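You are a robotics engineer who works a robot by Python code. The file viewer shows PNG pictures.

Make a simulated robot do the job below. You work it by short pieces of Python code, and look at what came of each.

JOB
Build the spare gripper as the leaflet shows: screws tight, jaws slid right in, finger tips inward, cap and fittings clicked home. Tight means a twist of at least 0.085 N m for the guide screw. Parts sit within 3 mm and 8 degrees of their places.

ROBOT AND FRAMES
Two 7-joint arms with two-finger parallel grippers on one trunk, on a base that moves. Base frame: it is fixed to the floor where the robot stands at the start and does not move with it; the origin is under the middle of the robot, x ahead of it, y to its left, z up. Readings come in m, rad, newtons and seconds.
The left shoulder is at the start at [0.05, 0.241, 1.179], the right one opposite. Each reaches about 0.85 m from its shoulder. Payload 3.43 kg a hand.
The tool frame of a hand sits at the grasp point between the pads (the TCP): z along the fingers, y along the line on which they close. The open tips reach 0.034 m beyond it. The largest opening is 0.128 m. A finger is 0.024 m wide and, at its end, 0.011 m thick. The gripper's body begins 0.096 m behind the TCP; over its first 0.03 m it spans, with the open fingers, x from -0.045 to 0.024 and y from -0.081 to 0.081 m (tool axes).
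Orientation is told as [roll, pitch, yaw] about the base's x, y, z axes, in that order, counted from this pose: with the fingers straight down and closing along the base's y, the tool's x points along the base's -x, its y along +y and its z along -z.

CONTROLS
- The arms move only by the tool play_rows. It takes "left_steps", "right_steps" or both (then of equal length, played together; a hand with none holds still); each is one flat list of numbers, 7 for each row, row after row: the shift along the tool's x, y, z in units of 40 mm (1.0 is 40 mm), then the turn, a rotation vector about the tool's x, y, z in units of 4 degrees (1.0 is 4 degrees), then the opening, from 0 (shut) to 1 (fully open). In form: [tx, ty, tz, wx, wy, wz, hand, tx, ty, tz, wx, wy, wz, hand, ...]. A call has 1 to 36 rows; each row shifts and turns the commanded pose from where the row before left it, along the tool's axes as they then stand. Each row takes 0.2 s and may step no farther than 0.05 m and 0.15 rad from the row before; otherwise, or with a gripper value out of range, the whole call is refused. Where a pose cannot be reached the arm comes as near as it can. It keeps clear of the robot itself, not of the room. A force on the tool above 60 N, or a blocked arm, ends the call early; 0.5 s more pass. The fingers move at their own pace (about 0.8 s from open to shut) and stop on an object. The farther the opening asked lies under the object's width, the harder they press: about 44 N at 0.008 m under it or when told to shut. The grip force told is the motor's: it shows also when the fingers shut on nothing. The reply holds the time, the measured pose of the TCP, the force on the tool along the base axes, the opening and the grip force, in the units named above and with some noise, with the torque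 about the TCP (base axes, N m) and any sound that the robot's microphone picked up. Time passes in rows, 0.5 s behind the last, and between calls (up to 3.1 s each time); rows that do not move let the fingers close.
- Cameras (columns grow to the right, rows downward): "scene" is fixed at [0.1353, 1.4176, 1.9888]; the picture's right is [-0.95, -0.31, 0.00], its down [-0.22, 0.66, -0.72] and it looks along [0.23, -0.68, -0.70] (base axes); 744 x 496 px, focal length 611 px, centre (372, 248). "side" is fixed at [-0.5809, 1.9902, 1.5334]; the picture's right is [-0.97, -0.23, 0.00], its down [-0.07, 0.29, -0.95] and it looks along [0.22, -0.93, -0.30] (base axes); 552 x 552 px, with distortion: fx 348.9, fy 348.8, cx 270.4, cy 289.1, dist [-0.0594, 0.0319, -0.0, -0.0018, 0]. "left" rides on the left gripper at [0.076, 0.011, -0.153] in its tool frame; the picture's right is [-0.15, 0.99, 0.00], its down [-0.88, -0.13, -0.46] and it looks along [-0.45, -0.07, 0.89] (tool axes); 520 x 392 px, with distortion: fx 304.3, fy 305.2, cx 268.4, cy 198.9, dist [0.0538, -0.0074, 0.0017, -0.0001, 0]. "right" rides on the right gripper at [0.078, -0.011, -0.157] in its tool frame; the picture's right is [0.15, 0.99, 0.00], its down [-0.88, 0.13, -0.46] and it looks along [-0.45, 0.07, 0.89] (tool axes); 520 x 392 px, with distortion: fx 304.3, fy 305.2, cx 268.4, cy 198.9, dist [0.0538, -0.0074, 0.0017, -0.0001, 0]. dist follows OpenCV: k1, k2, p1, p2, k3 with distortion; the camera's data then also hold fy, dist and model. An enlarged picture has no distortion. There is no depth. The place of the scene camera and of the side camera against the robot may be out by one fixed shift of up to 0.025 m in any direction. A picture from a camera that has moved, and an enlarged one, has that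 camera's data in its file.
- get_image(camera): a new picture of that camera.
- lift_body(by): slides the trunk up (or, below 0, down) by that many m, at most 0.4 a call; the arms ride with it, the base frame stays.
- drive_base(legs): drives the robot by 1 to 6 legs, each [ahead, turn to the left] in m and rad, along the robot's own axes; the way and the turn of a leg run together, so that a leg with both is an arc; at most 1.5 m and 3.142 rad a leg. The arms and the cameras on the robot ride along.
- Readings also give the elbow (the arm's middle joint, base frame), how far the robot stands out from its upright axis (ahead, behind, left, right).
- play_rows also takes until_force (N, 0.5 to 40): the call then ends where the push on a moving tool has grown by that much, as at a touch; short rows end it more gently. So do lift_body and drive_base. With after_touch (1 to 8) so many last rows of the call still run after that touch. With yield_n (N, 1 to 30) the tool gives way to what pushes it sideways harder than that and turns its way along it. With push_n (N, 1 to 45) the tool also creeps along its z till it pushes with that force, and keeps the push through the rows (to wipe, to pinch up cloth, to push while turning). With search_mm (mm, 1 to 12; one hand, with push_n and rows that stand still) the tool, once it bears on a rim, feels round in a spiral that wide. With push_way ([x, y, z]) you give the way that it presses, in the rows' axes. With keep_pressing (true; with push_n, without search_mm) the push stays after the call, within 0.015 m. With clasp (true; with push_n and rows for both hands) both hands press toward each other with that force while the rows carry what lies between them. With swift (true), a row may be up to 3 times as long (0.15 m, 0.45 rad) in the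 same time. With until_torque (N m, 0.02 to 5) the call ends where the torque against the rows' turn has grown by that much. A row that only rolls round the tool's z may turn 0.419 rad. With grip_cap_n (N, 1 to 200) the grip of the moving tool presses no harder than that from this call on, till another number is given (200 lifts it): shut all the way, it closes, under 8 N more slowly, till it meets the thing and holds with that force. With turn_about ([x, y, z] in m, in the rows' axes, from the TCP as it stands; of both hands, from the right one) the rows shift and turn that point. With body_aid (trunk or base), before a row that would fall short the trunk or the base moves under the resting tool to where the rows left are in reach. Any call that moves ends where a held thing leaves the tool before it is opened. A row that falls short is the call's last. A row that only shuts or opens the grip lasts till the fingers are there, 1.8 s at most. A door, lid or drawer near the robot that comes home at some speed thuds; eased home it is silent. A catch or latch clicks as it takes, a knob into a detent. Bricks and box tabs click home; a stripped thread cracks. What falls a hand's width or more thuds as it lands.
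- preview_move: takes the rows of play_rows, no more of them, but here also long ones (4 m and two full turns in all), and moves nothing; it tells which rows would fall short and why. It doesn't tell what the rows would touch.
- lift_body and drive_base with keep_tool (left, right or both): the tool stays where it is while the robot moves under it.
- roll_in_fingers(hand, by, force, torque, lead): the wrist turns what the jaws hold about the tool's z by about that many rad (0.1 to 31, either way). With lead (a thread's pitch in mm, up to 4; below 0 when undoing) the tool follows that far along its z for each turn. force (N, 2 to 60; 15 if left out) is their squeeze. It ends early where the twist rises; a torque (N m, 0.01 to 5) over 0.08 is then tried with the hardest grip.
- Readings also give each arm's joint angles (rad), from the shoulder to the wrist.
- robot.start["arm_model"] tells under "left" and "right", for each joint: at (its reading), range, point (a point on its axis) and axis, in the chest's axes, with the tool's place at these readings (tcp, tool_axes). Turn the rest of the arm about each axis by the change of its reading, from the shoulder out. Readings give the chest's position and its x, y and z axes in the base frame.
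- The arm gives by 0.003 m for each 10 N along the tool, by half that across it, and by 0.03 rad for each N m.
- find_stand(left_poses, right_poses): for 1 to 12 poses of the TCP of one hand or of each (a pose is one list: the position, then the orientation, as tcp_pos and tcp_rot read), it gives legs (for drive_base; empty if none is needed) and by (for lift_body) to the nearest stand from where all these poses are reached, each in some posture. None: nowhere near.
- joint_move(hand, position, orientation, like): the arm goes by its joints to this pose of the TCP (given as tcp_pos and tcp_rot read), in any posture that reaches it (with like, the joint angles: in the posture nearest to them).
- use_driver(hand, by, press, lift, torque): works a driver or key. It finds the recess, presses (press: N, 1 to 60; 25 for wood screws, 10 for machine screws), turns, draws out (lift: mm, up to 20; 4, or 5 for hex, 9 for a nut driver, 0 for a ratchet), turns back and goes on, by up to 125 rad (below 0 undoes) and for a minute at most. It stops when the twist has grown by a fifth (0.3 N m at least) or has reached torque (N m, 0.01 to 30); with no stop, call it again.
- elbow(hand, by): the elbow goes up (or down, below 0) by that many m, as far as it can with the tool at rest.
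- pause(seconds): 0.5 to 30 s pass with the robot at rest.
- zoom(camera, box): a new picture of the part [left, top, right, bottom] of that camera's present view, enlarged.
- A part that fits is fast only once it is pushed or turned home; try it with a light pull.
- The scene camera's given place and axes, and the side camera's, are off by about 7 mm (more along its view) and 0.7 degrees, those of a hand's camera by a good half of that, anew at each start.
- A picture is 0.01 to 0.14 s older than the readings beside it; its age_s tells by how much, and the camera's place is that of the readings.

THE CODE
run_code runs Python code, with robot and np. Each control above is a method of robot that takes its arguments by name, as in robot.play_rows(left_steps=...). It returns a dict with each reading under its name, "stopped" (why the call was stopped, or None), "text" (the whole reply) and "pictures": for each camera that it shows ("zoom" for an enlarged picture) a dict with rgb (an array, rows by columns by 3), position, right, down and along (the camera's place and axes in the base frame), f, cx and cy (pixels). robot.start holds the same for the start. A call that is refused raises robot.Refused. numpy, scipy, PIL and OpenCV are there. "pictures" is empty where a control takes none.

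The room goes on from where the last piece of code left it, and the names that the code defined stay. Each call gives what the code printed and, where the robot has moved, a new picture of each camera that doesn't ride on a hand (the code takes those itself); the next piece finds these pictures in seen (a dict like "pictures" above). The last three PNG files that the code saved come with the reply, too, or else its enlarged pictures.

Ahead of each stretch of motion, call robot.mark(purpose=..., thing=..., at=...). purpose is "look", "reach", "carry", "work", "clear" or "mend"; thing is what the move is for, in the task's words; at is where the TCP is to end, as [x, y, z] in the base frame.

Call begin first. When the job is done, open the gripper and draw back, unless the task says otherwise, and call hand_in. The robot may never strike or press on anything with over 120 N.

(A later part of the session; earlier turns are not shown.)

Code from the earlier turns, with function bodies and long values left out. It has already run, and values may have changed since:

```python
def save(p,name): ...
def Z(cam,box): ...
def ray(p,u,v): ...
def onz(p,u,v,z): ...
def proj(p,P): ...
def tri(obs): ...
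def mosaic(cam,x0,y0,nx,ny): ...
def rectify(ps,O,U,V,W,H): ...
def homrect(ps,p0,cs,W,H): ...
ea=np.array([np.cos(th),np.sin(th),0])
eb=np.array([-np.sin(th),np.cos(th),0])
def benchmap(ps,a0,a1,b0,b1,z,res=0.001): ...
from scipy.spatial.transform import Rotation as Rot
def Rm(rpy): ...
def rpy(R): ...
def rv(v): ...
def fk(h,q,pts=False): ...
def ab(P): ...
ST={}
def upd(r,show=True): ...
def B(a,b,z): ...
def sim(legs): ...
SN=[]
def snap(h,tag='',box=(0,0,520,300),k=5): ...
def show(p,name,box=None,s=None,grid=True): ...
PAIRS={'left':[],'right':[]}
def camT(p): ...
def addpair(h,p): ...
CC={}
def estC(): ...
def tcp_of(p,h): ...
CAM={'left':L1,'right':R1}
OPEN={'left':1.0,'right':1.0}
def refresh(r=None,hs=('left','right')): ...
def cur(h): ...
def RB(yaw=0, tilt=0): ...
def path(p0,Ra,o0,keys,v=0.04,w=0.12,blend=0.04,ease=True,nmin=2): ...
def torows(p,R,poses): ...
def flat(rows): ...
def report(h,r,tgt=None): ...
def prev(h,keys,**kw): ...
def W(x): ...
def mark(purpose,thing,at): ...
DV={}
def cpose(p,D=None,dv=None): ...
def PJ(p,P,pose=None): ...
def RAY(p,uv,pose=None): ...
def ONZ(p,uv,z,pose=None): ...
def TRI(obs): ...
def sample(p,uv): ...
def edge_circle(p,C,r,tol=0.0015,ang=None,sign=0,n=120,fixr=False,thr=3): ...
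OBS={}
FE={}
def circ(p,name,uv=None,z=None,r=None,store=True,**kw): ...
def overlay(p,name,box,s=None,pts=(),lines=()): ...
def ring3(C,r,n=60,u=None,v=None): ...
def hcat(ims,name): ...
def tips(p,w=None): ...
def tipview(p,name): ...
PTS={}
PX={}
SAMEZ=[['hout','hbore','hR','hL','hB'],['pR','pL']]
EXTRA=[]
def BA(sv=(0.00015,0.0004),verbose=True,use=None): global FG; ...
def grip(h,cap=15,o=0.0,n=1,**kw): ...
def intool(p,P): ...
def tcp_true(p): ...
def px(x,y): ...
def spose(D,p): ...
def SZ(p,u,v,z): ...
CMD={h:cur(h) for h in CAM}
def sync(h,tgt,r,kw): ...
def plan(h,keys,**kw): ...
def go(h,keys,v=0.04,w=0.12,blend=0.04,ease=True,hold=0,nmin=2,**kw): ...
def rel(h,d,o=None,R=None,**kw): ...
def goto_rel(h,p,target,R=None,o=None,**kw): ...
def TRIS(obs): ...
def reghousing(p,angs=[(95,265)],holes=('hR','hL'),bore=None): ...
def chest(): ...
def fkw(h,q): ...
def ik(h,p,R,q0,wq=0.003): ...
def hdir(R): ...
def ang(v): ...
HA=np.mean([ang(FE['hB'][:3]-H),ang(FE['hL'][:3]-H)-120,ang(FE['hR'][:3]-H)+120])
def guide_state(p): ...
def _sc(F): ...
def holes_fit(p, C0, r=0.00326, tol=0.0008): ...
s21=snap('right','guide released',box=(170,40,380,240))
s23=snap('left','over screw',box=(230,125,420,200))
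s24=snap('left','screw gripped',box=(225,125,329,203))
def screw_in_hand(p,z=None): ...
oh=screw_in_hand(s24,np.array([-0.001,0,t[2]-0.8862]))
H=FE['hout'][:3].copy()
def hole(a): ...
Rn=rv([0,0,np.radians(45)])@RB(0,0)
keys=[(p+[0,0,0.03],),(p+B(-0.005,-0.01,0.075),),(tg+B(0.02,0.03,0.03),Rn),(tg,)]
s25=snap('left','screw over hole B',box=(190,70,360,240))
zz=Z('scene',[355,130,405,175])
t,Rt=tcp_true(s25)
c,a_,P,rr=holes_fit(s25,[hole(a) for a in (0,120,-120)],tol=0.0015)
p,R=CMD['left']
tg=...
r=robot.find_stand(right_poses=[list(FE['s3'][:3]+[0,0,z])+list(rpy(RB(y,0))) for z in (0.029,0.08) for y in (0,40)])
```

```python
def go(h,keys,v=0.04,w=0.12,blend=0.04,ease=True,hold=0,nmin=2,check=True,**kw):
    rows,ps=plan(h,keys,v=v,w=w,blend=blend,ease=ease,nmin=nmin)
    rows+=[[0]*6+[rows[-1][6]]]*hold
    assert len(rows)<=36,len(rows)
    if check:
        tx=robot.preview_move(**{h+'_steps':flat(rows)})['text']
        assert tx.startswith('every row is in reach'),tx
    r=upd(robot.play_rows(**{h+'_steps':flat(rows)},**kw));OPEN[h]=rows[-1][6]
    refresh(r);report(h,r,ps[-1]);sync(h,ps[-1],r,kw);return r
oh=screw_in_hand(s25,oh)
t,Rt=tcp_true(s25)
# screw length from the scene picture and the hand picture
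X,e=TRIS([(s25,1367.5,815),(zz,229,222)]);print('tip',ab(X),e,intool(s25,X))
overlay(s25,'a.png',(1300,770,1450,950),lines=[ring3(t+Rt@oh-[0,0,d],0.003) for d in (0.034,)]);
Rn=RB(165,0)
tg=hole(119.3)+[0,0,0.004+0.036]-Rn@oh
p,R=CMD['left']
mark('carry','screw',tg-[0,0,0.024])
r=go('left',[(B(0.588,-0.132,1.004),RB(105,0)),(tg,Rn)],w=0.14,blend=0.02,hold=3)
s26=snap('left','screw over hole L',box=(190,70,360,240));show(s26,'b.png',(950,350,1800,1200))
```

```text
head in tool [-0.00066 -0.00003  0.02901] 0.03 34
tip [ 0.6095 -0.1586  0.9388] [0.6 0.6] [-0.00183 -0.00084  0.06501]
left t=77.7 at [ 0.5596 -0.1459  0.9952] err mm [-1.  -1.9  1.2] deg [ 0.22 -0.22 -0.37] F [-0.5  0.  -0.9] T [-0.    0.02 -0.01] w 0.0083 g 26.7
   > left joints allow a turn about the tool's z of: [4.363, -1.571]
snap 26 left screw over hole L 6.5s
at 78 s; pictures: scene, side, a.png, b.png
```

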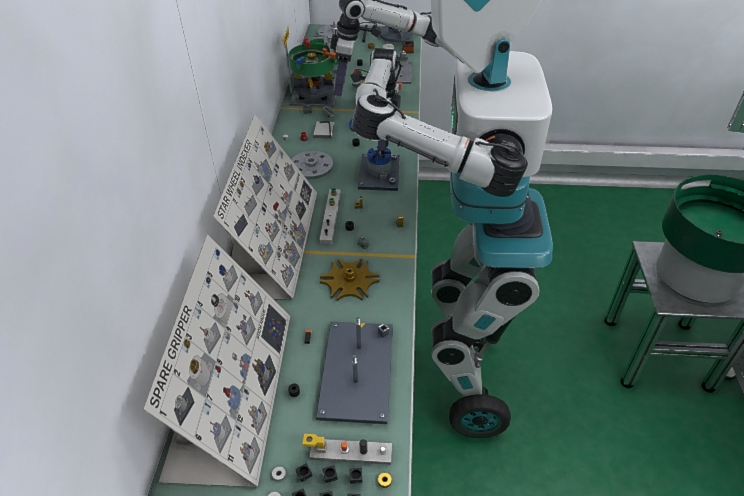

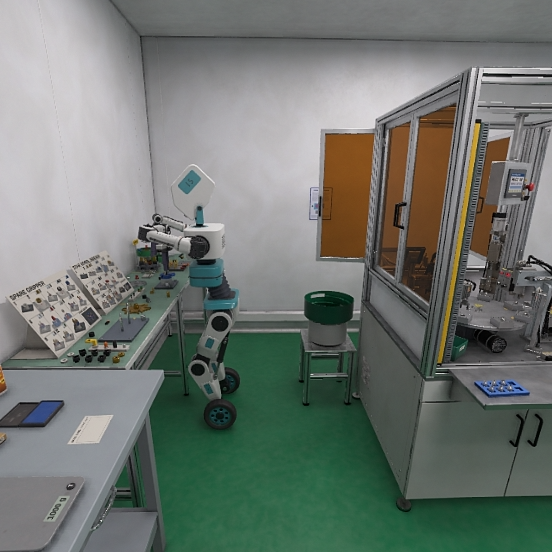

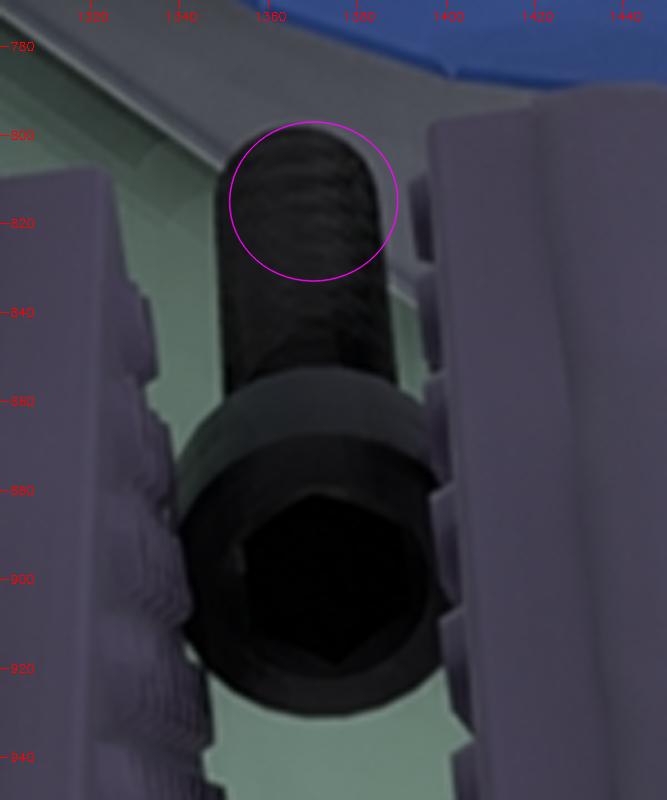

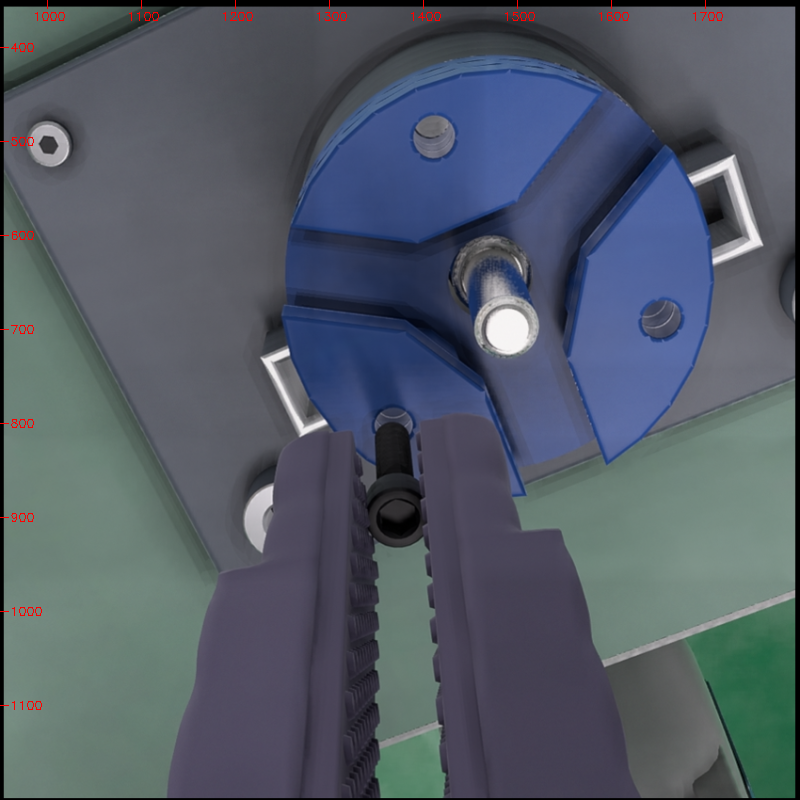

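```python
PTS['boltL'].append((25,1564.5,902));PTS['boltL'].append((26,1002,504))
for nm,a in (('GB',-0.8),('GL',119.2),('GR',-120.8)):
    FE[nm]=np.r_[hole(a),0.00325]
    circ(s21,nm,tol=0.0012);circ(s25,nm,tol=0.0015)
    circ(s26,nm,tol=0.0015,ang=[(-15-80,-15+80)] if nm=='GL' else None,fixr=nm=='GL')
SAMEZ.append(['GB','GL','GR'])
def _sc(F):
    o=[]
    for g in (('hR','hL','hB'),('g1','g2','g3'),('GB','GL','GR')):
        if g[0] in F:
            P=np.array([F[n][:2] for n in g]);o.append((np.linalg.norm(P-P.mean(0),axis=1).mean()-0.028)/0.00001)
    if 'GB' in F:
        o+=list((np.mean([F[n][:3] for n in ('GB','GL','GR')],0)-F['hout'][:3]-[0,0,0.02])/[0.0003,0.0003,0.0001])
    return np.array(o)
EXTRA.clear();EXTRA.append(_sc)
BA(sv=(0.0005,0.0006),verbose=False)
for n in ('hout','GB','GL','GR','hL'): print(n,ab(FE[n][:3]))
otip=np.array([-0.0011,-0.0005,0.065])
t,Rt=tcp_true(s26);T=t+Rt@otip;print('tip-hole',ab(T-FE['GL'][:3]),'axis',ab(Rt[:,2]))
overlay(s26,'a.png',(1300,750,1450,950),lines=[ring3(T+[0,0,0.001],0.003),ring3(FE['GL'][:3],0.00325)]);
```

```text
GB        s21 [ 0.6012 -0.1694  0.925 ] r 3.25 rms 0.02 n 120
GB        s25 [ 0.6004 -0.1684  0.925 ] r 3.23 rms 0.04 n 102
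GB        s26 [ 0.6005 -0.17    0.925 ] r 3.26 rms 0.03 n 116
GL        s21 [ 0.5597 -0.1446  0.925 ] r 3.25 rms 0.03 n 120
GL        s25 [ 0.5589 -0.1436  0.925 ] r 3.32 rms 0.04 n 75
GL        s26 [ 0.5589 -0.1452  0.925 ] r 3.25 rms 0.03 n 51
GR        s21 [ 0.5591 -0.1929  0.925 ] r 3.25 rms 0.03 n 114
GR        s25 [ 0.5582 -0.1921  0.925 ] r 3.26 rms 0.03 n 101
GR        s26 [ 0.5597 -0.193   0.925 ] r 2.34 rms 0.11 n 85
cost 224.7 FG [ 0.74 11.76 33.82] tips rms 0.82
left [ -2.93  -0.57 -13.32   5.6   -0.56  -6.12] sd [0.29 0.4  0.45 1.55 1.21 0.81]
right [-3.06 -0.55  1.57 -1.28 -1.78 -0.78] sd [0.22 0.3  0.44 1.03 1.01 0.72]
hout [ 0.5735 -0.1682  0.9049]
GB [ 0.6012 -0.1685  0.9248]
GL [ 0.5595 -0.1436  0.9248]
GR [ 0.5592 -0.1922  0.9248]
hL [ 0.5595 -0.1439  0.9049]
tip-hole [0.0004 0.0001 0.0068] axis [ 0.0038  0.0037 -1.    ]
at 78 s; pictures: a.png
```

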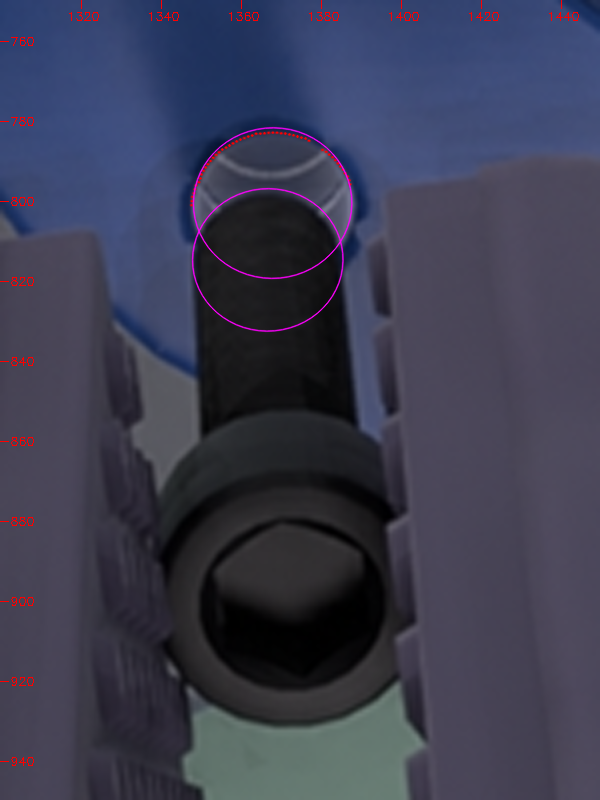

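```python
OBS.pop(('GR',26));OBS.pop(('GL',25))
BA(sv=(0.0005,0.0006),verbose=False)
circ(s26,'GR',tol=0.0005);circ(s25,'GL',tol=0.0004)
BA(sv=(0.0005,0.0006),verbose=False)
t,Rt=tcp_true(s26);T=t+Rt@otip;d=FE['GL'][:3]-T;print('hole-tip',ab(d),ab(FE['hL'][:3]-FE['GL'][:3]))
p,R=CMD['left'];dd=np.r_[d[:2],0]
mark('carry','screw',p+[0,0,-0.027])
r=go('left',[(p+dd+[0,0,-0.002],),(p+dd+[0,0,-0.031],)],v=0.003,blend=0.0005,until_force=3)
s27=snap('left','screw in L',box=(190,70,360,240));show(s27,'a.png',(950,350,1800,1200))
```

```text
cost 66.1 FG [ 0.74 11.76 33.86] tips rms 0.75
left [ -2.57  -0.53 -13.17   5.92  -2.04  -7.08] sd [0.29 0.4  0.45 1.58 1.22 0.81]
right [-2.82 -0.57  1.52 -1.36 -2.91 -0.81] sd [0.23 0.31 0.44 1.05 1.02 0.72]
GR        s26 [ 0.559  -0.1921  0.9249] r 3.20 rms 0.05 n 109
GL        s25 [ 0.5597 -0.1436  0.9249] r 3.33 rms 0.04 n 101
cost 70.8 FG [ 0.74 11.76 33.87] tips rms 0.74
left [ -2.6   -0.54 -13.18   5.91  -1.9   -7.07] sd [0.28 0.39 0.45 1.55 1.19 0.79]
right [-2.83 -0.6   1.53 -1.48 -2.88 -0.73] sd [0.22 0.3  0.44 1.03 0.99 0.71]
hole-tip [-0.0002 -0.0001 -0.0056] [-0.0001 -0.0003 -0.02  ]
left t=80.5 at [ 0.5618 -0.1462  0.9656] err mm [ 1.6 -2.   2.4] deg [-0.05 -0.1  -0.24] F [ 0.4 -0.4  0.3] T [-0.06 -0.02 -0.03] w 0.0083 g 26.6
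   > left joints allow a turn about the tool's z of: [4.363, -1.571]
snap 27 left screw in L 9.2s
at 81 s; pictures: scene, side, a.png
```

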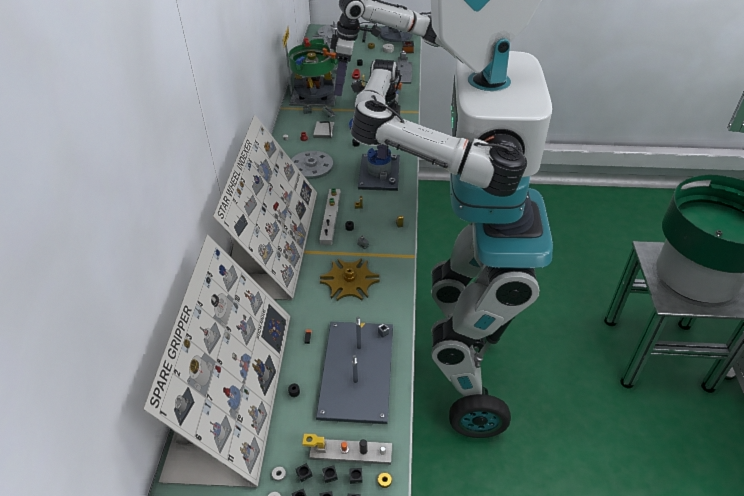

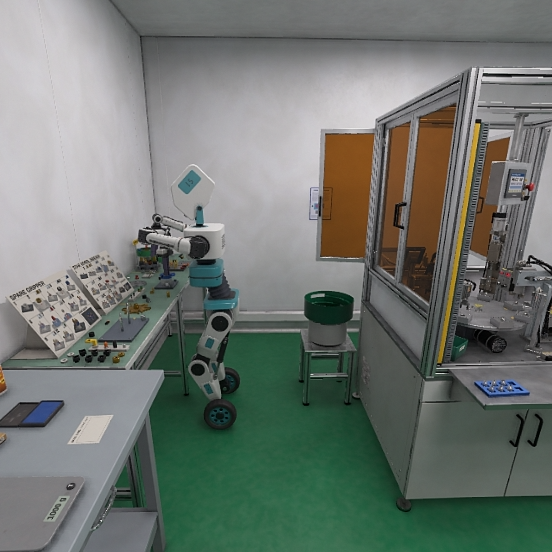

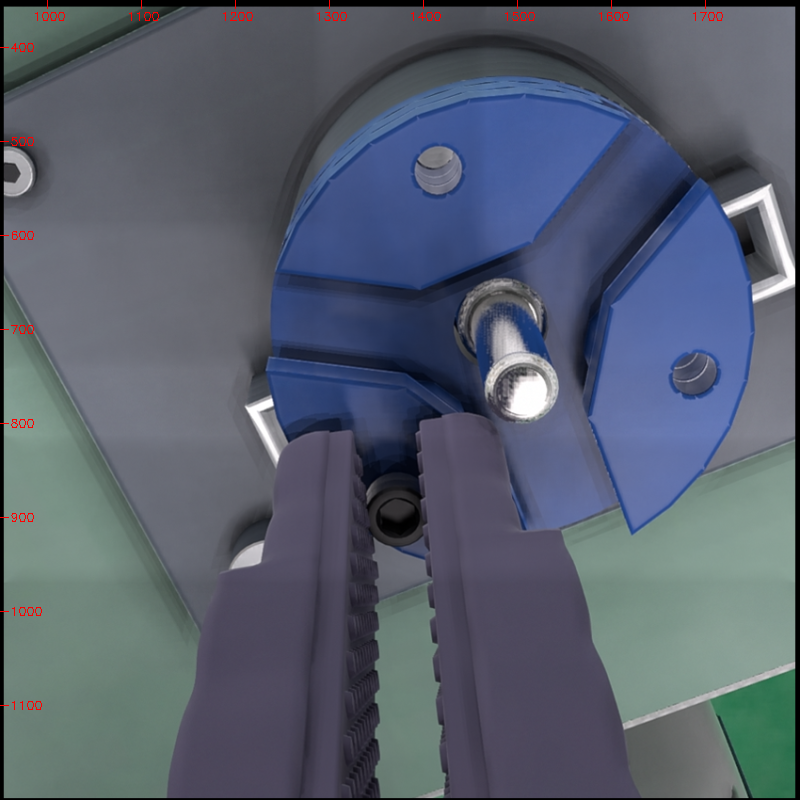

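```python
print(ab(ST['left_tcp_pos']),ST['left_joint angles'],ST['chest position'])
t,Rt=tcp_true(s27)
for n in ('GB','GR'): circ(s27,n,tol=0.003,store=False,sign=-1)
print('head',ab(t+Rt@screw_in_hand(s27,oh)))
print('bolt',ab(ONZ(s27,(961,534),PX['boltL'][2])),ab(PX['boltL']))
print('rod',ab(ONZ(s27,(1504,764),0.944)))
overlay(s27,'a.png',(950,350,1800,1200),lines=[ring3(FE[n][:3],0.00325) for n in ('GB','GR','GL')]+[ring3(FE['hout'][:3]+[0,0,0.02],0.036)]);
```

```text
[ 0.56   -0.1449  0.9656] [1.751, -0.251, -1.662, 1.443, -1.382, 1.461, 1.405] [0.2196, 0.0662, 1.1788]
GB        s27 [ 0.6027 -0.17    0.9249] r 3.27 rms 0.02 n 118
GR        s27 [ 0.5604 -0.1938  0.9249] r 3.23 rms 0.04 n 92
head in tool [-0.00068  0.00002  0.02901] 0.03 31
head [ 0.5612 -0.1461  0.9365]
bolt [ 0.6226 -0.0969  0.8641] [ 0.6215 -0.0954  0.8641]
rod [ 0.5747 -0.17    0.944 ]
at 81 s; pictures: a.png
```

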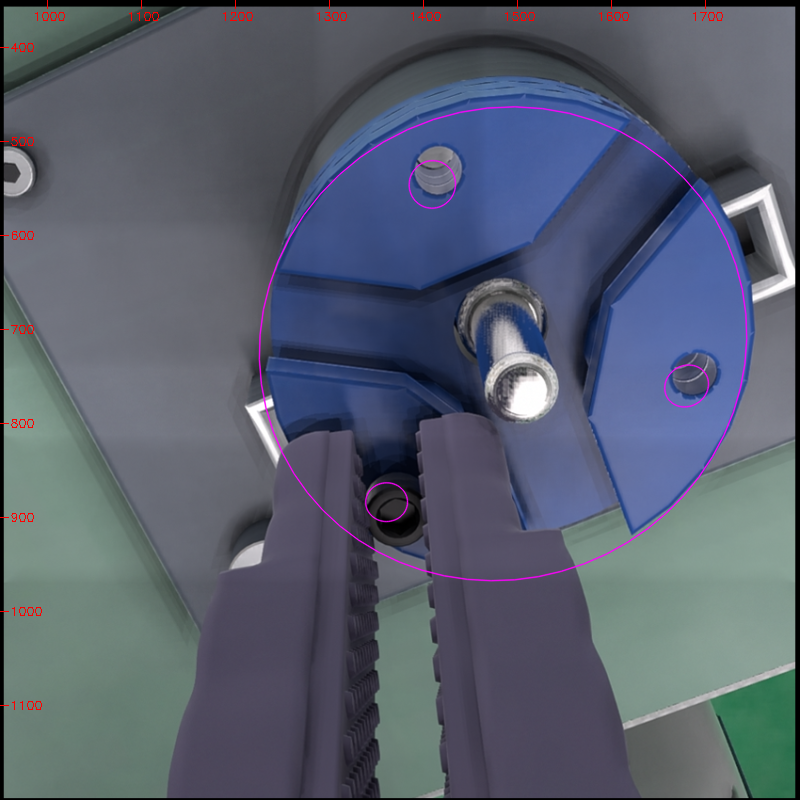

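```python
p,R=CMD['left']
mark('work','screw',p+[0,0,-0.005])
r=rel('left',[0,0,-0.005],v=0.001,until_force=2.5)
print(ab(ST['left_tcp_pos']),ab(p))
```

```text
left t=81.8 at [ 0.5617 -0.1462  0.9655] err mm [ 1.3 -1.7  7.2] deg [ 0.06 -0.06 -0.19] F [ 0.   0.1 -0.2] T [-0.01  0.02 -0.01] w 0.0083 g 26.1
   > left joints allow a turn about the tool's z of: [4.363, -1.571]
   > stopped in row 4 (left hand): the force on the tool changed by as much as was asked; the commanded pose now lies on the row's line, as far along as the tool got
   STOPPED stopped in row 4 (left hand): the force on the tool changed by as much as was asked; the commanded pose now lies on the row's line, as far along as the tool got
[ 0.5601 -0.1449  0.9656] [ 0.5604 -0.1445  0.9634]
at 82 s; pictures: scene, side
```

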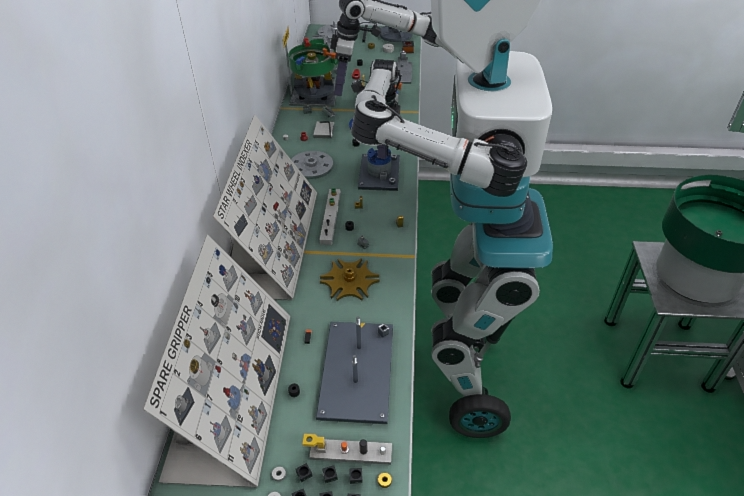

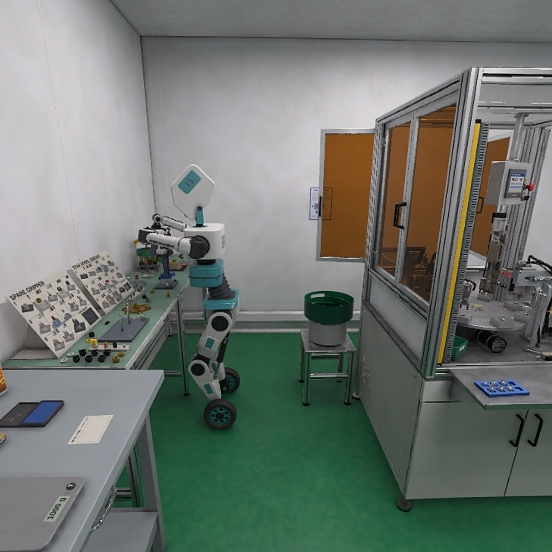

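```python
BA(sv=(0.0008,0.0006),verbose=False)
for p in SN:
    if p['id'] in DV:
        t,Rt=tcp_true(p);tc,Rc=tcp_of(p,p['h'])
        print(p['id'],p['h'][0],p['t'],'cam-true',np.round(ab(tc-t)*1000,1),'read-true',np.round(ab(p['tcp']-t)*1000,1),'rot read-cam',np.round(ab(Rot.from_matrix(Rm(p['rot'])@Rc.T).as_rotvec())*1000,1))
for h in PAIRS:
    t_,Rs,_=CC[h];print(h,CC[h][0],CC[h][2])
    print(np.array([np.round((c-(Rc@Rs.T)@t_-t)*1000,1) for t,Rt,c,Rc in PAIRS[h]]).T)
```

```text
cost 54.3 FG [ 0.72 11.75 33.91] tips rms 0.71
left [ -2.63  -0.42 -12.98   6.11  -1.85  -6.87] sd [0.31 0.42 0.52 1.65 1.31 0.85]
right [-2.72 -0.63  1.63 -1.43 -3.02 -0.49] sd [0.25 0.32 0.51 1.09 1.12 0.75]
0 r 3.0 cam-true [-0.2 -0.3  0.1] read-true [ 0.8 -0.7 -0.4] rot read-cam [ 1.5 -0.2  2.4]
1 l 3.0 cam-true [0.2 0.6 0.3] read-true [-1.  -0.3  0.2] rot read-cam [-1.  -0.9 -1.3]
2 r 4.8 cam-true [0.7 0.  0.6] read-true [-0.5 -0.4  0.5] rot read-cam [ 1.9 -1.1  0. ]
3 r 8.5 cam-true [0.3 0.6 0. ] read-true [-0.   0.3  0.2] rot read-cam [-3.2  2.4  2.9]
4 r 10.8 cam-true [-0.7  0.1  0.6] read-true [-0.4  0.   0.5] rot read-cam [-2.1 -2.2  1.5]
5 r 12.6 cam-true [-0.3 -0.7  0.6] read-true [ 0.2 -0.2  0.2] rot read-cam [ 0.2 -4.4  1. ]
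6 r 15.0 cam-true [ 1.2  0.6 -0.3] read-true [ 0.6  0.6 -0.3] rot read-cam [ 1.9 -1.2  0.3]
9 l 32.7 cam-true [1.4 0.1 0.5] read-true [-0.   0.8  1.2] rot read-cam [ 0.1  0.1 -3.4]
10 l 35.5 cam-true [ 0.4  0.2 -0.8] read-true [-0.2  0.3  0.9] rot read-cam [-1.  -0.  -2.5]
11 l 40.0 cam-true [-0.1 -0.8  0.5] read-true [ 0.3  0.2 -0.2] rot read-cam [ 1.5 -0.3  1.2]
13 r 42.5 cam-true [-0.2 -0.  -0.2] read-true [0.5 1.1 0. ] rot read-cam [-0.4  0.5 -0.6]
14 r 45.7 cam-true [0.7 0.  0. ] read-true [0.3 0.  1.3] rot read-cam [ 0.6 -0.6 -0.2]
15 r 48.6 cam-true [-0.2  0.2 -0. ] read-true [ 0.5  1.4 -0. ] rot read-cam [ 2.4 -1.5  0.5]
16 r 50.4 cam-true [ 0.2 -0.2  0. ] read-true [0.5 1.3 1.4] rot read-cam [ 0.   0.1 -1.1]
18 r 57.3 cam-true [-0.3  1.3 -1. ] read-true [-0.2 -0.1  0.8] rot read-cam [-1.4  1.4  1.4]
19 r 59.9 cam-true [-1.1  0.5 -0.2] read-true [0.8 1.6 0.3] rot read-cam [-1.1 -1.2  0.1]
21 r 62.8 cam-true [-0.1 -0.3 -0.5] read-true [-0.7 -0.   0.7] rot read-cam [ 0.2 -1.3  1.2]
23 l 67.6 cam-true [-0.1 -0.8  0.5] read-true [ 0.3  0.2 -0.2] rot read-cam [0.8 0.5 2.4]
25 l 73.4 cam-true [-0.6  0.1 -0.4] read-true [-0.5  0.9  0.6] rot read-cam [ 0.5  0.4 -0.6]
26 l 77.7 cam-true [-1.2 -1.4 -0.4] read-true [0.6 0.2 0.8] rot read-cam [-0.2  1.9  0.5]
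left [ 0.07552  0.01025 -0.15395] [0.00105 0.00088 0.00082]
[[ 0.9  1.4  1.   1.1  1.   1.   1.1  1.   1.   1.1  1.  -0.2 -0.2 -2.3  1.6  0.7  0.6 -0.2 -0.2 -0.2 -0.3 -0.2 -0.2 -0.2 -0.3 -0.2 -0.2 -0.2 -0.1 -0.1 -0.2
  -1.7 -1.4  0.1 -1.3  2.1  1.9]
 [ 1.1 -0.5  1.1  1.1  1.1  1.   1.   1.1  1.1  1.1  1.1  0.5 -0.7 -0.6 -0.3  0.1  0.1 -1.  -1.  -1.  -1.  -1.1 -1.  -1.  -1.1 -1.1 -1.1 -1.  -1.1 -1.  -1.1
  -0.9 -0.2 -0.8 -2.  -0.8 -0.8]
 [ 0.2 -1.5  0.2  0.2  0.2  0.2  0.2  0.2  0.2  0.2  0.2 -0.9 -0.2  0.  -0.7 -1.7 -1.7  0.7  0.7  0.7  0.7  0.7  0.8  0.7  0.7  0.7  0.7  0.7  0.7  0.7  0.7
  -1.9 -0.7 -1.  -1.2 -0.  -0.1]]
right [ 0.07773 -0.01217 -0.15701] [0.00056 0.00101 0.00068]
[[-1.   1.   0.1  0.2 -0.3 -0.3 -0.3  0.6 -0.4 -0.4 -0.4 -0.4 -0.4 -0.4 -0.3 -0.4 -0.4 -0.4  0.3  0.4 -0.4  0.1  0.3  0.3 -0.5 -1.6  0.7  0.7 -0.1  0.8  0.7
   0.7  0.8  0.7  0.8  0.8]
 [ 0.2  0.7  0.3  0.3 -0.1 -0.6 -0.6  0.2  1.2  1.3  1.3  1.3  1.3  1.3  1.3  1.3  1.3 -1.3  0.1  0.1 -1.3 -1.5 -0.1 -0.2  1.3 -1.5 -0.2 -0.2  0.2 -1.2 -1.1
  -1.2 -1.1 -1.2 -1.  -1.1]
 [ 0.5  0.1 -0.1 -0.1  0.2  0.2  0.3 -0.   0.6  0.7  0.7  0.7  0.7  0.6  0.7  0.6  0.6 -0.3 -1.3 -1.3  0.  -1.4  0.4  0.5 -1.7 -0.6 -1.2 -1.2  0.1 -0.   0.
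   0.1  0.1  0.1  0.1  0. ]]
at 82 s; pictures: none, as the robot has not moved
```

```python
def camcur(h): return tcp_of(CAM[h],h)
def cur(h):
    t,R=camcur(h);return (t+np.array(ST[h+'_tcp_pos']))/2,R
def fuse(p):
    if 'pos0' in p: return
    p['pos0']=np.array(p['position']);t,R=tcp_of(p,p['h']);d=(p['tcp']-t)/2
    p['position']=p['pos0']+d
    if p['id'] in DV: DV[p['id']]=DV[p['id']]-np.r_[camT(p)[1].T@d,0,0,0]
for p in SN: fuse(p)
_snap0=snap
def snap(*a,**k):
    p=_snap0(*a,**k);fuse(p);return p
def sync(h,ps,r,kw,p0):
    m=cur(h);tgt=ps[-1]
    if r['stopped'] and 'until_force' in kw and not any(k in kw for k in ('push_n','yield_n')):
        P=[p0]+[x[0] for x in ps];best=None
        for i in range(len(ps)):
            d=P[i+1]-P[i];s=np.clip((m[0]-P[i])@d/max(d@d,1e-12),0,1);q=P[i]+s*d;e=np.linalg.norm(q-m[0])
            if best is None or e<best[0]: best=(e,q,ps[i][1])
        CMD[h]=(best[1],best[2])
    elif r['stopped'] or any(k in kw for k in ('push_n','yield_n','search_mm')) or np.linalg.norm(m[0]-tgt[0])>0.005: CMD[h]=m
    else:
        dr=Rot.from_matrix(tgt[1].T@m[1]).as_rotvec();d=np.clip(m[0]-tgt[0],-0.001,0.001)
        CMD[h]=(tgt[0]+0.25*d,tgt[1]@rv(0.25*dr))
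def go(h,keys,v=0.04,w=0.12,blend=0.04,ease=True,hold=0,nmin=2,check=True,**kw):
    rows,ps=plan(h,keys,v=v,w=w,blend=blend,ease=ease,nmin=nmin);p0=CMD[h][0]
    rows+=[[0]*6+[rows[-1][6]]]*hold
    assert len(rows)<=36,len(rows)
    if check:
        tx=robot.preview_move(**{h+'_steps':flat(rows)})['text']
        assert tx.startswith('every row is in reach'),tx
    r=upd(robot.play_rows(**{h+'_steps':flat(rows)},**kw));OPEN[h]=rows[-1][6]
    refresh(r);report(h,r,ps[-1]);sync(h,ps,r,kw,p0);return r
BA(sv=(0.00045,0.0006),verbose=False)
CMD['left']=(B(0.5604,-0.1446,0.9655),CMD['left'][1])
def roll(h,**kw):
    r=upd(robot.roll_in_fingers(hand=h,**kw));refresh(r);report(h,r);print('yaw',ang(-cur(h)[1][:,0]));OPEN[h]=W(r[h+'_gripper_width']);return r
r=roll('left',by=3.1,force=15,torque=0.14,lead=1.0)
s28=snap('left','screw L started',box=(190,70,360,240));show(s28,'a.png',(950,350,1800,1200))
```

```text
cost 55.2 FG [ 0.73 11.75 33.84] tips rms 0.72
left [ -2.67  -0.46 -13.05   5.71  -1.69  -7.26] sd [0.27 0.38 0.42 1.5  1.13 0.76]
right [-2.89 -0.56  1.51 -1.29 -2.21 -0.66] sd [0.21 0.29 0.41 1.   0.96 0.69]
left t=89.1 at [ 0.558  -0.1431  0.9643] F [ 0.3  0.1 -0.2] T [-0.05  0.03  0.  ] w 0.0154 g 0.0
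   > fingers rolled: 3.107
   > strokes: 2
yaw -12.755595927674166
snap 28 left screw L started 7.6s
at 89 s; pictures: scene, side, a.png
```

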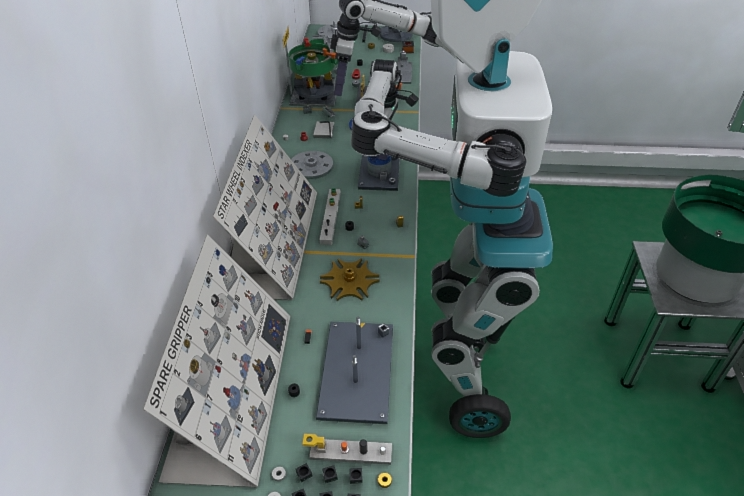

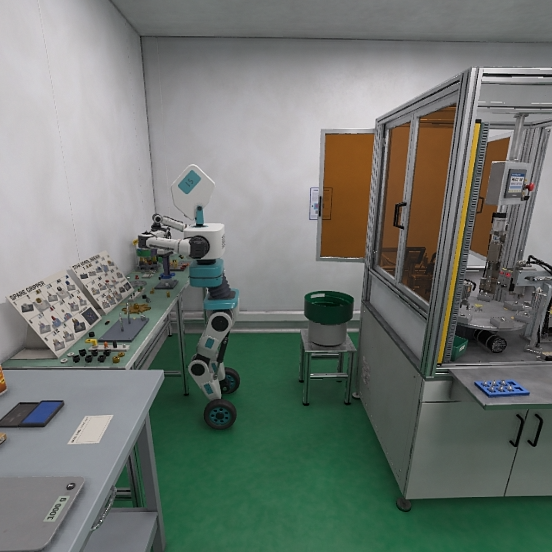

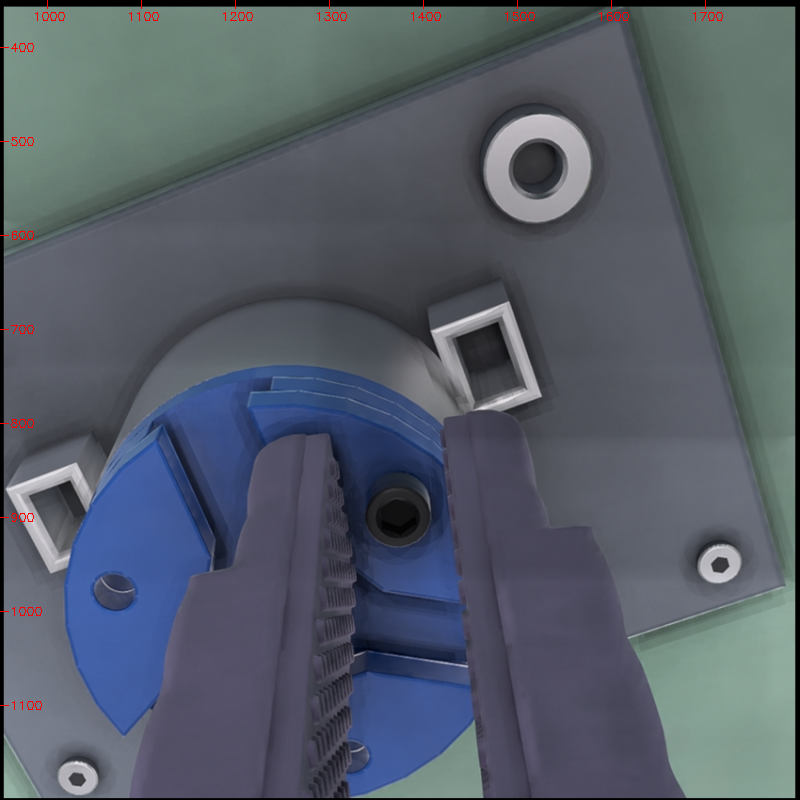

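```python
PTS['boltL'].append((28,1715,950.5));PTS['boltL'].append((27,961,534))
PTS['boltR']=[(25,984.5,483),(28,1032.5,1178),(4,928.5,929.5),(13,964,881)]
circ(s28,'GR',tol=0.0015,sign=-1,store=False)
BA(sv=(0.00045,0.0006),verbose=False)
print({k:ab(v) for k,v in PX.items()})
circ(s28,'GR',tol=0.001,store=False)
t,Rt=tcp_true(s28);print('tcp',ab(t))
o=screw_in_hand(s28,oh);print(ab(t+Rt@o))
e=edge_circle(s28,t+Rt@o,0.00482,tol=0.0004,ang=[(-110,90)]);print(ab(e['C']),e['r'])
hl=FE['hL'][:3]
for z in (0.934,0.935,0.936,0.937): print(z,ab(ONZ(s28,PJ(s28,e['C']),z)-hl))
```

```text
GR        s28 [ 0.5585 -0.191   0.9252] r 3.22 rms 0.03 n 76
cost 64.1 FG [ 0.72 11.75 33.8 ] tips rms 0.72
left [ -2.71  -0.61 -13.06   4.97  -1.52  -7.19] sd [0.26 0.37 0.41 1.43 1.08 0.75]
right [-2.82 -0.53  1.51 -1.13 -2.39 -0.62] sd [0.21 0.29 0.4  0.99 0.95 0.68]
{'boltL': array([ 0.6215, -0.0952,  0.8644]), 'boltR': array([ 0.6216, -0.2412,  0.8638])}
GR        s28 [ 0.5593 -0.1917  0.9252] r 3.28 rms 0.04 n 114
tcp [ 0.5583 -0.1434  0.9645]
head in tool [-0.00058 -0.00005  0.02901] 0.03 37
[ 0.5588 -0.1435  0.9355]
[ 0.5589 -0.1435  0.9355] 0.0047430777781642414
0.934 [-0.      0.0001  0.0288]
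0.935 [-0.0004  0.0002  0.0298]
0.936 [-0.0008  0.0004  0.0308]
0.937 [-0.0012  0.0005  0.0318]
at 89 s; pictures: none, as the robot has not moved
```

```python
p,R=cur('left')
mark('work','screw',p+[0,0,-0.0045])
r=roll('left',by=31,force=15,torque=0.14,lead=1.0)
s29=snap('left','screw L rolled',box=(190,70,360,240));show(s29,'a.png',(950,350,1800,1200))
zz=Z('scene',[355,130,405,175]);save(zz,'b.png')
```

```text
left t=152.5 at [ 0.5597 -0.1436  0.9611] F [ 0.6 -0.5  0.2] T [-0.03  0.02  0.  ] w 0.0154 g 0.1
   > fingers rolled: 19.722
   > strokes: 7
yaw -63.977961239776626
snap 29 left screw L rolled 7.8s
at 153 s; pictures: scene, side, a.png, b.png
```

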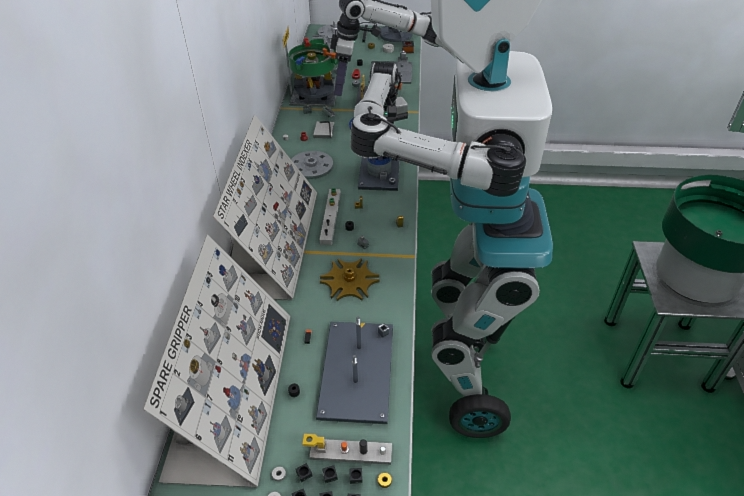

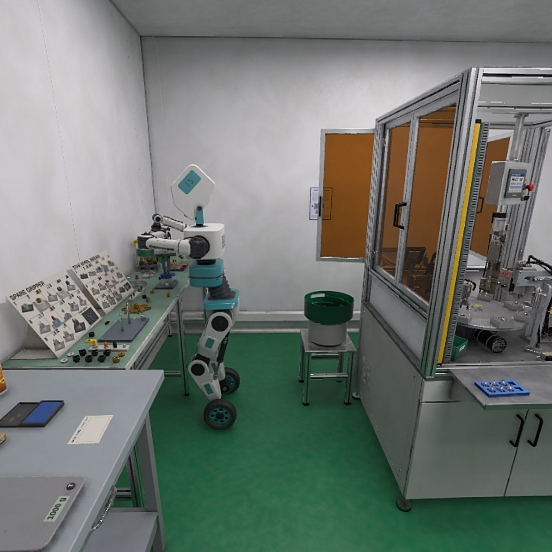

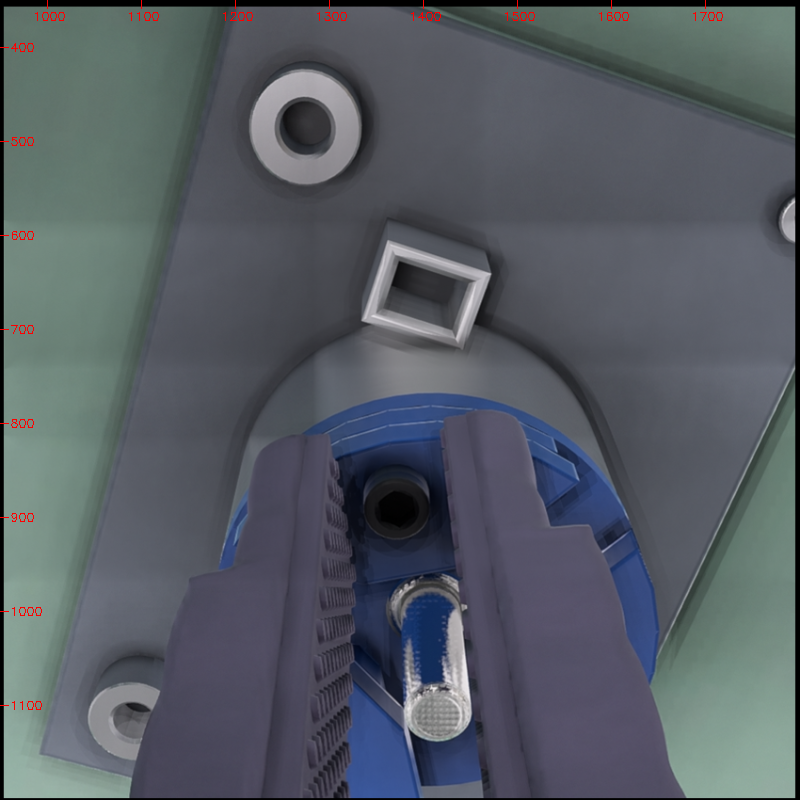

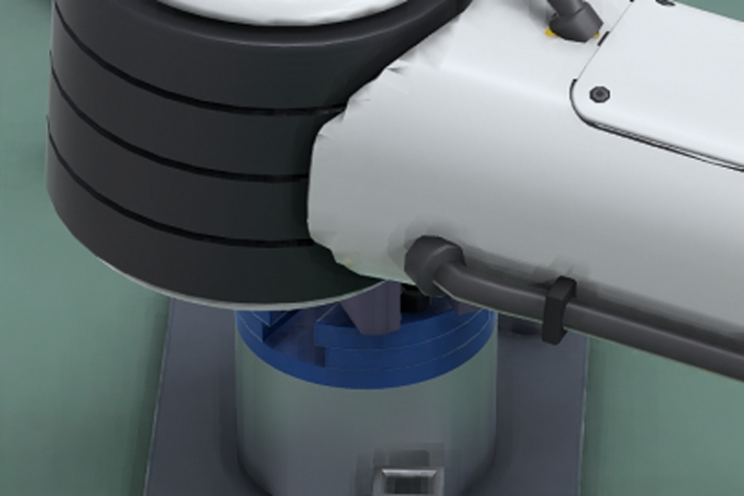

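```python
print([k for k in r.keys() if k not in robot.start], r['stopped'])
show(s29,'a.png',(1300,820,1450,950))
r=roll('left',by=14,force=15,torque=0.14,lead=1.0)
print([ (k,r[k]) for k in r.keys() if k not in robot.start])
```

```text
['left_mean force', 'right_mean force', 'fingers rolled', 'strokes'] None
left t=195.5 at [ 0.5606 -0.1434  0.9603] F [-0.3 -0.2 -0.5] T [ 0.01  0.02 -0.01] w 0.0161 g 0.0
   > fingers rolled: 5.725
   > strokes: 5
   > stopped: the twist at the wrist rose to the torque asked for
   STOPPED the twist at the wrist rose to the torque asked for
yaw -34.29425799852075
[('left_mean force', [-0.05, -0.09, -0.02]), ('right_mean force', [0.14, -0.12, -0.04]), ('fingers rolled', 5.725), ('strokes', 5)]
at 196 s; pictures: scene, side, a.png
```

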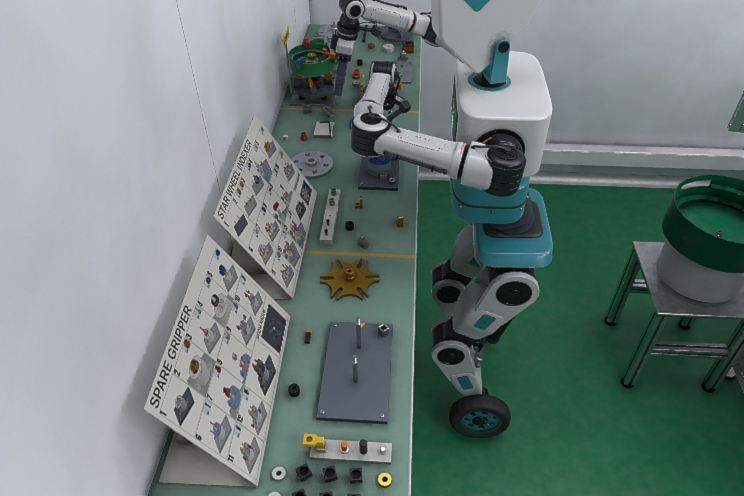

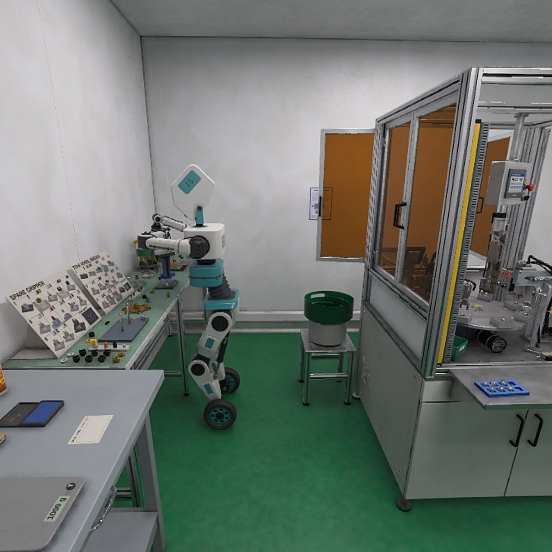

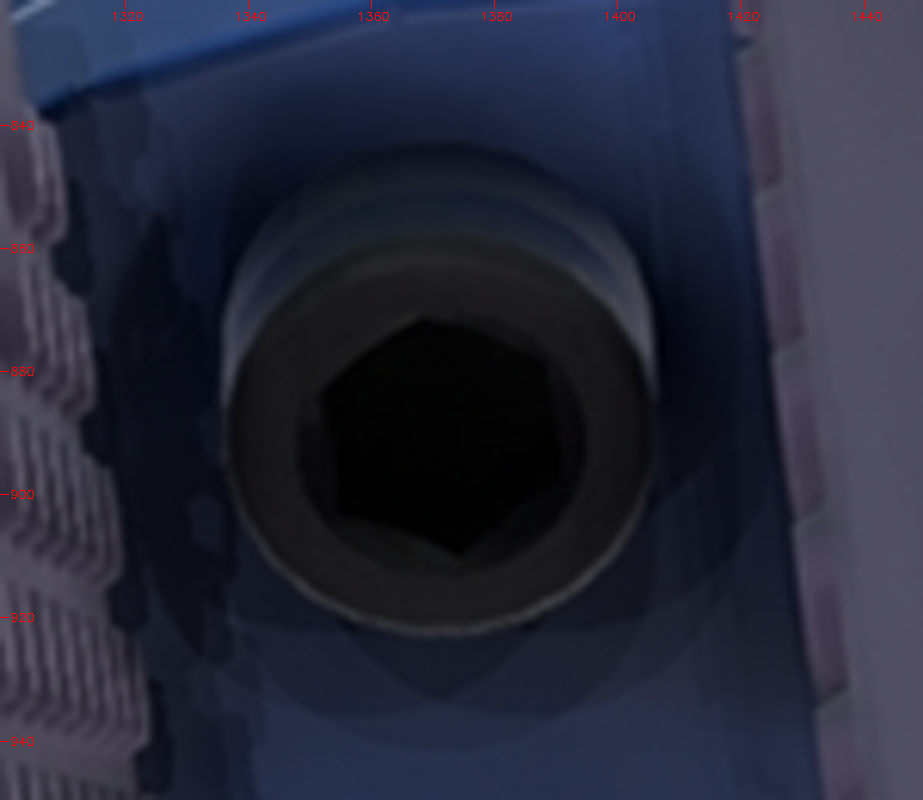

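```python
s30=snap('left','screw L tight',box=(170,70,400,260));show(s30,'a.png',(850,350,2000,1300))
t,Rt=tcp_true(s30);o=screw_in_hand(s30,np.array([0,0,0.029]));print(ab(t+Rt@o))
```

```text
snap 30 left screw L tight 10.5s
head in tool [0.00153 0.00006 0.029  ] 0.02 37
[ 0.5592 -0.1428  0.9313]
at 196 s; pictures: a.png
```

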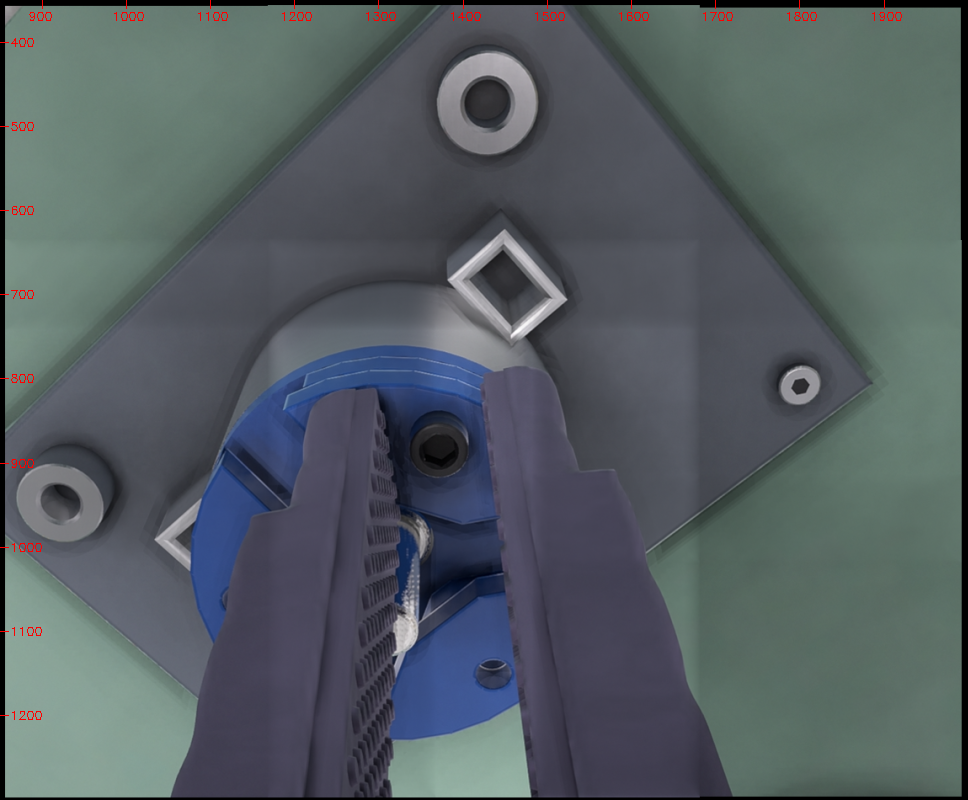

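```python
p,R=CMD['left']=cur('left')
tg=B(0.56,0.37,1.03)
mark('clear','screw',tg)
r=go('left',[(p+[0,0,0.055],),(tg,RB(0,0),W(0.03))],blend=0.03)
tg=FE['s2'][:3]+[0,0,0.034+0.022]
Rs=RB(20,0)
p,R=CMD['right']
mark('reach','screw',FE['s2'][:3]+[0,0,0.029])
r=go('right',[(B(0.68,-0.16,1.04),RB(10,4),W(0.024)),(tg+B(0,-0.01,0.06),Rs,W(0.024)),(tg,)],blend=0.05,hold=2)
print(ST['right_joint angles'])
s31=snap('right','over screw 2',box=(60,20,470,260));show(s31,'a.png',(300,100,2350,1300))
```

```text
left t=199.5 at [0.559  0.3692 1.0302] err mm [-1.  -0.8  0.2] deg [-0.03  0.06 -0.12] F [-0.5 -1.   1.1] T [0.01 0.01 0.03] w 0.0299 g 0.0
   > left joints allow a turn about the tool's z of: [0.524, -5.236]
right t=203.5 at [0.6962 0.1018 0.9417] err mm [-2.1 -0.1  0. ] deg [-0.06  0.09  0.24] F [-0.4  0.2 -0.1] T [0.   0.01 0.01] w 0.0238 g 0.0
   > right joints allow a turn about the tool's z of: [2.094, -3.84]
[1.51, -0.112, -1.482, 1.152, 1.477, -1.635, 0.906]
snap 31 right over screw 2 16.3s
at 203 s; pictures: scene, side, a.png
```

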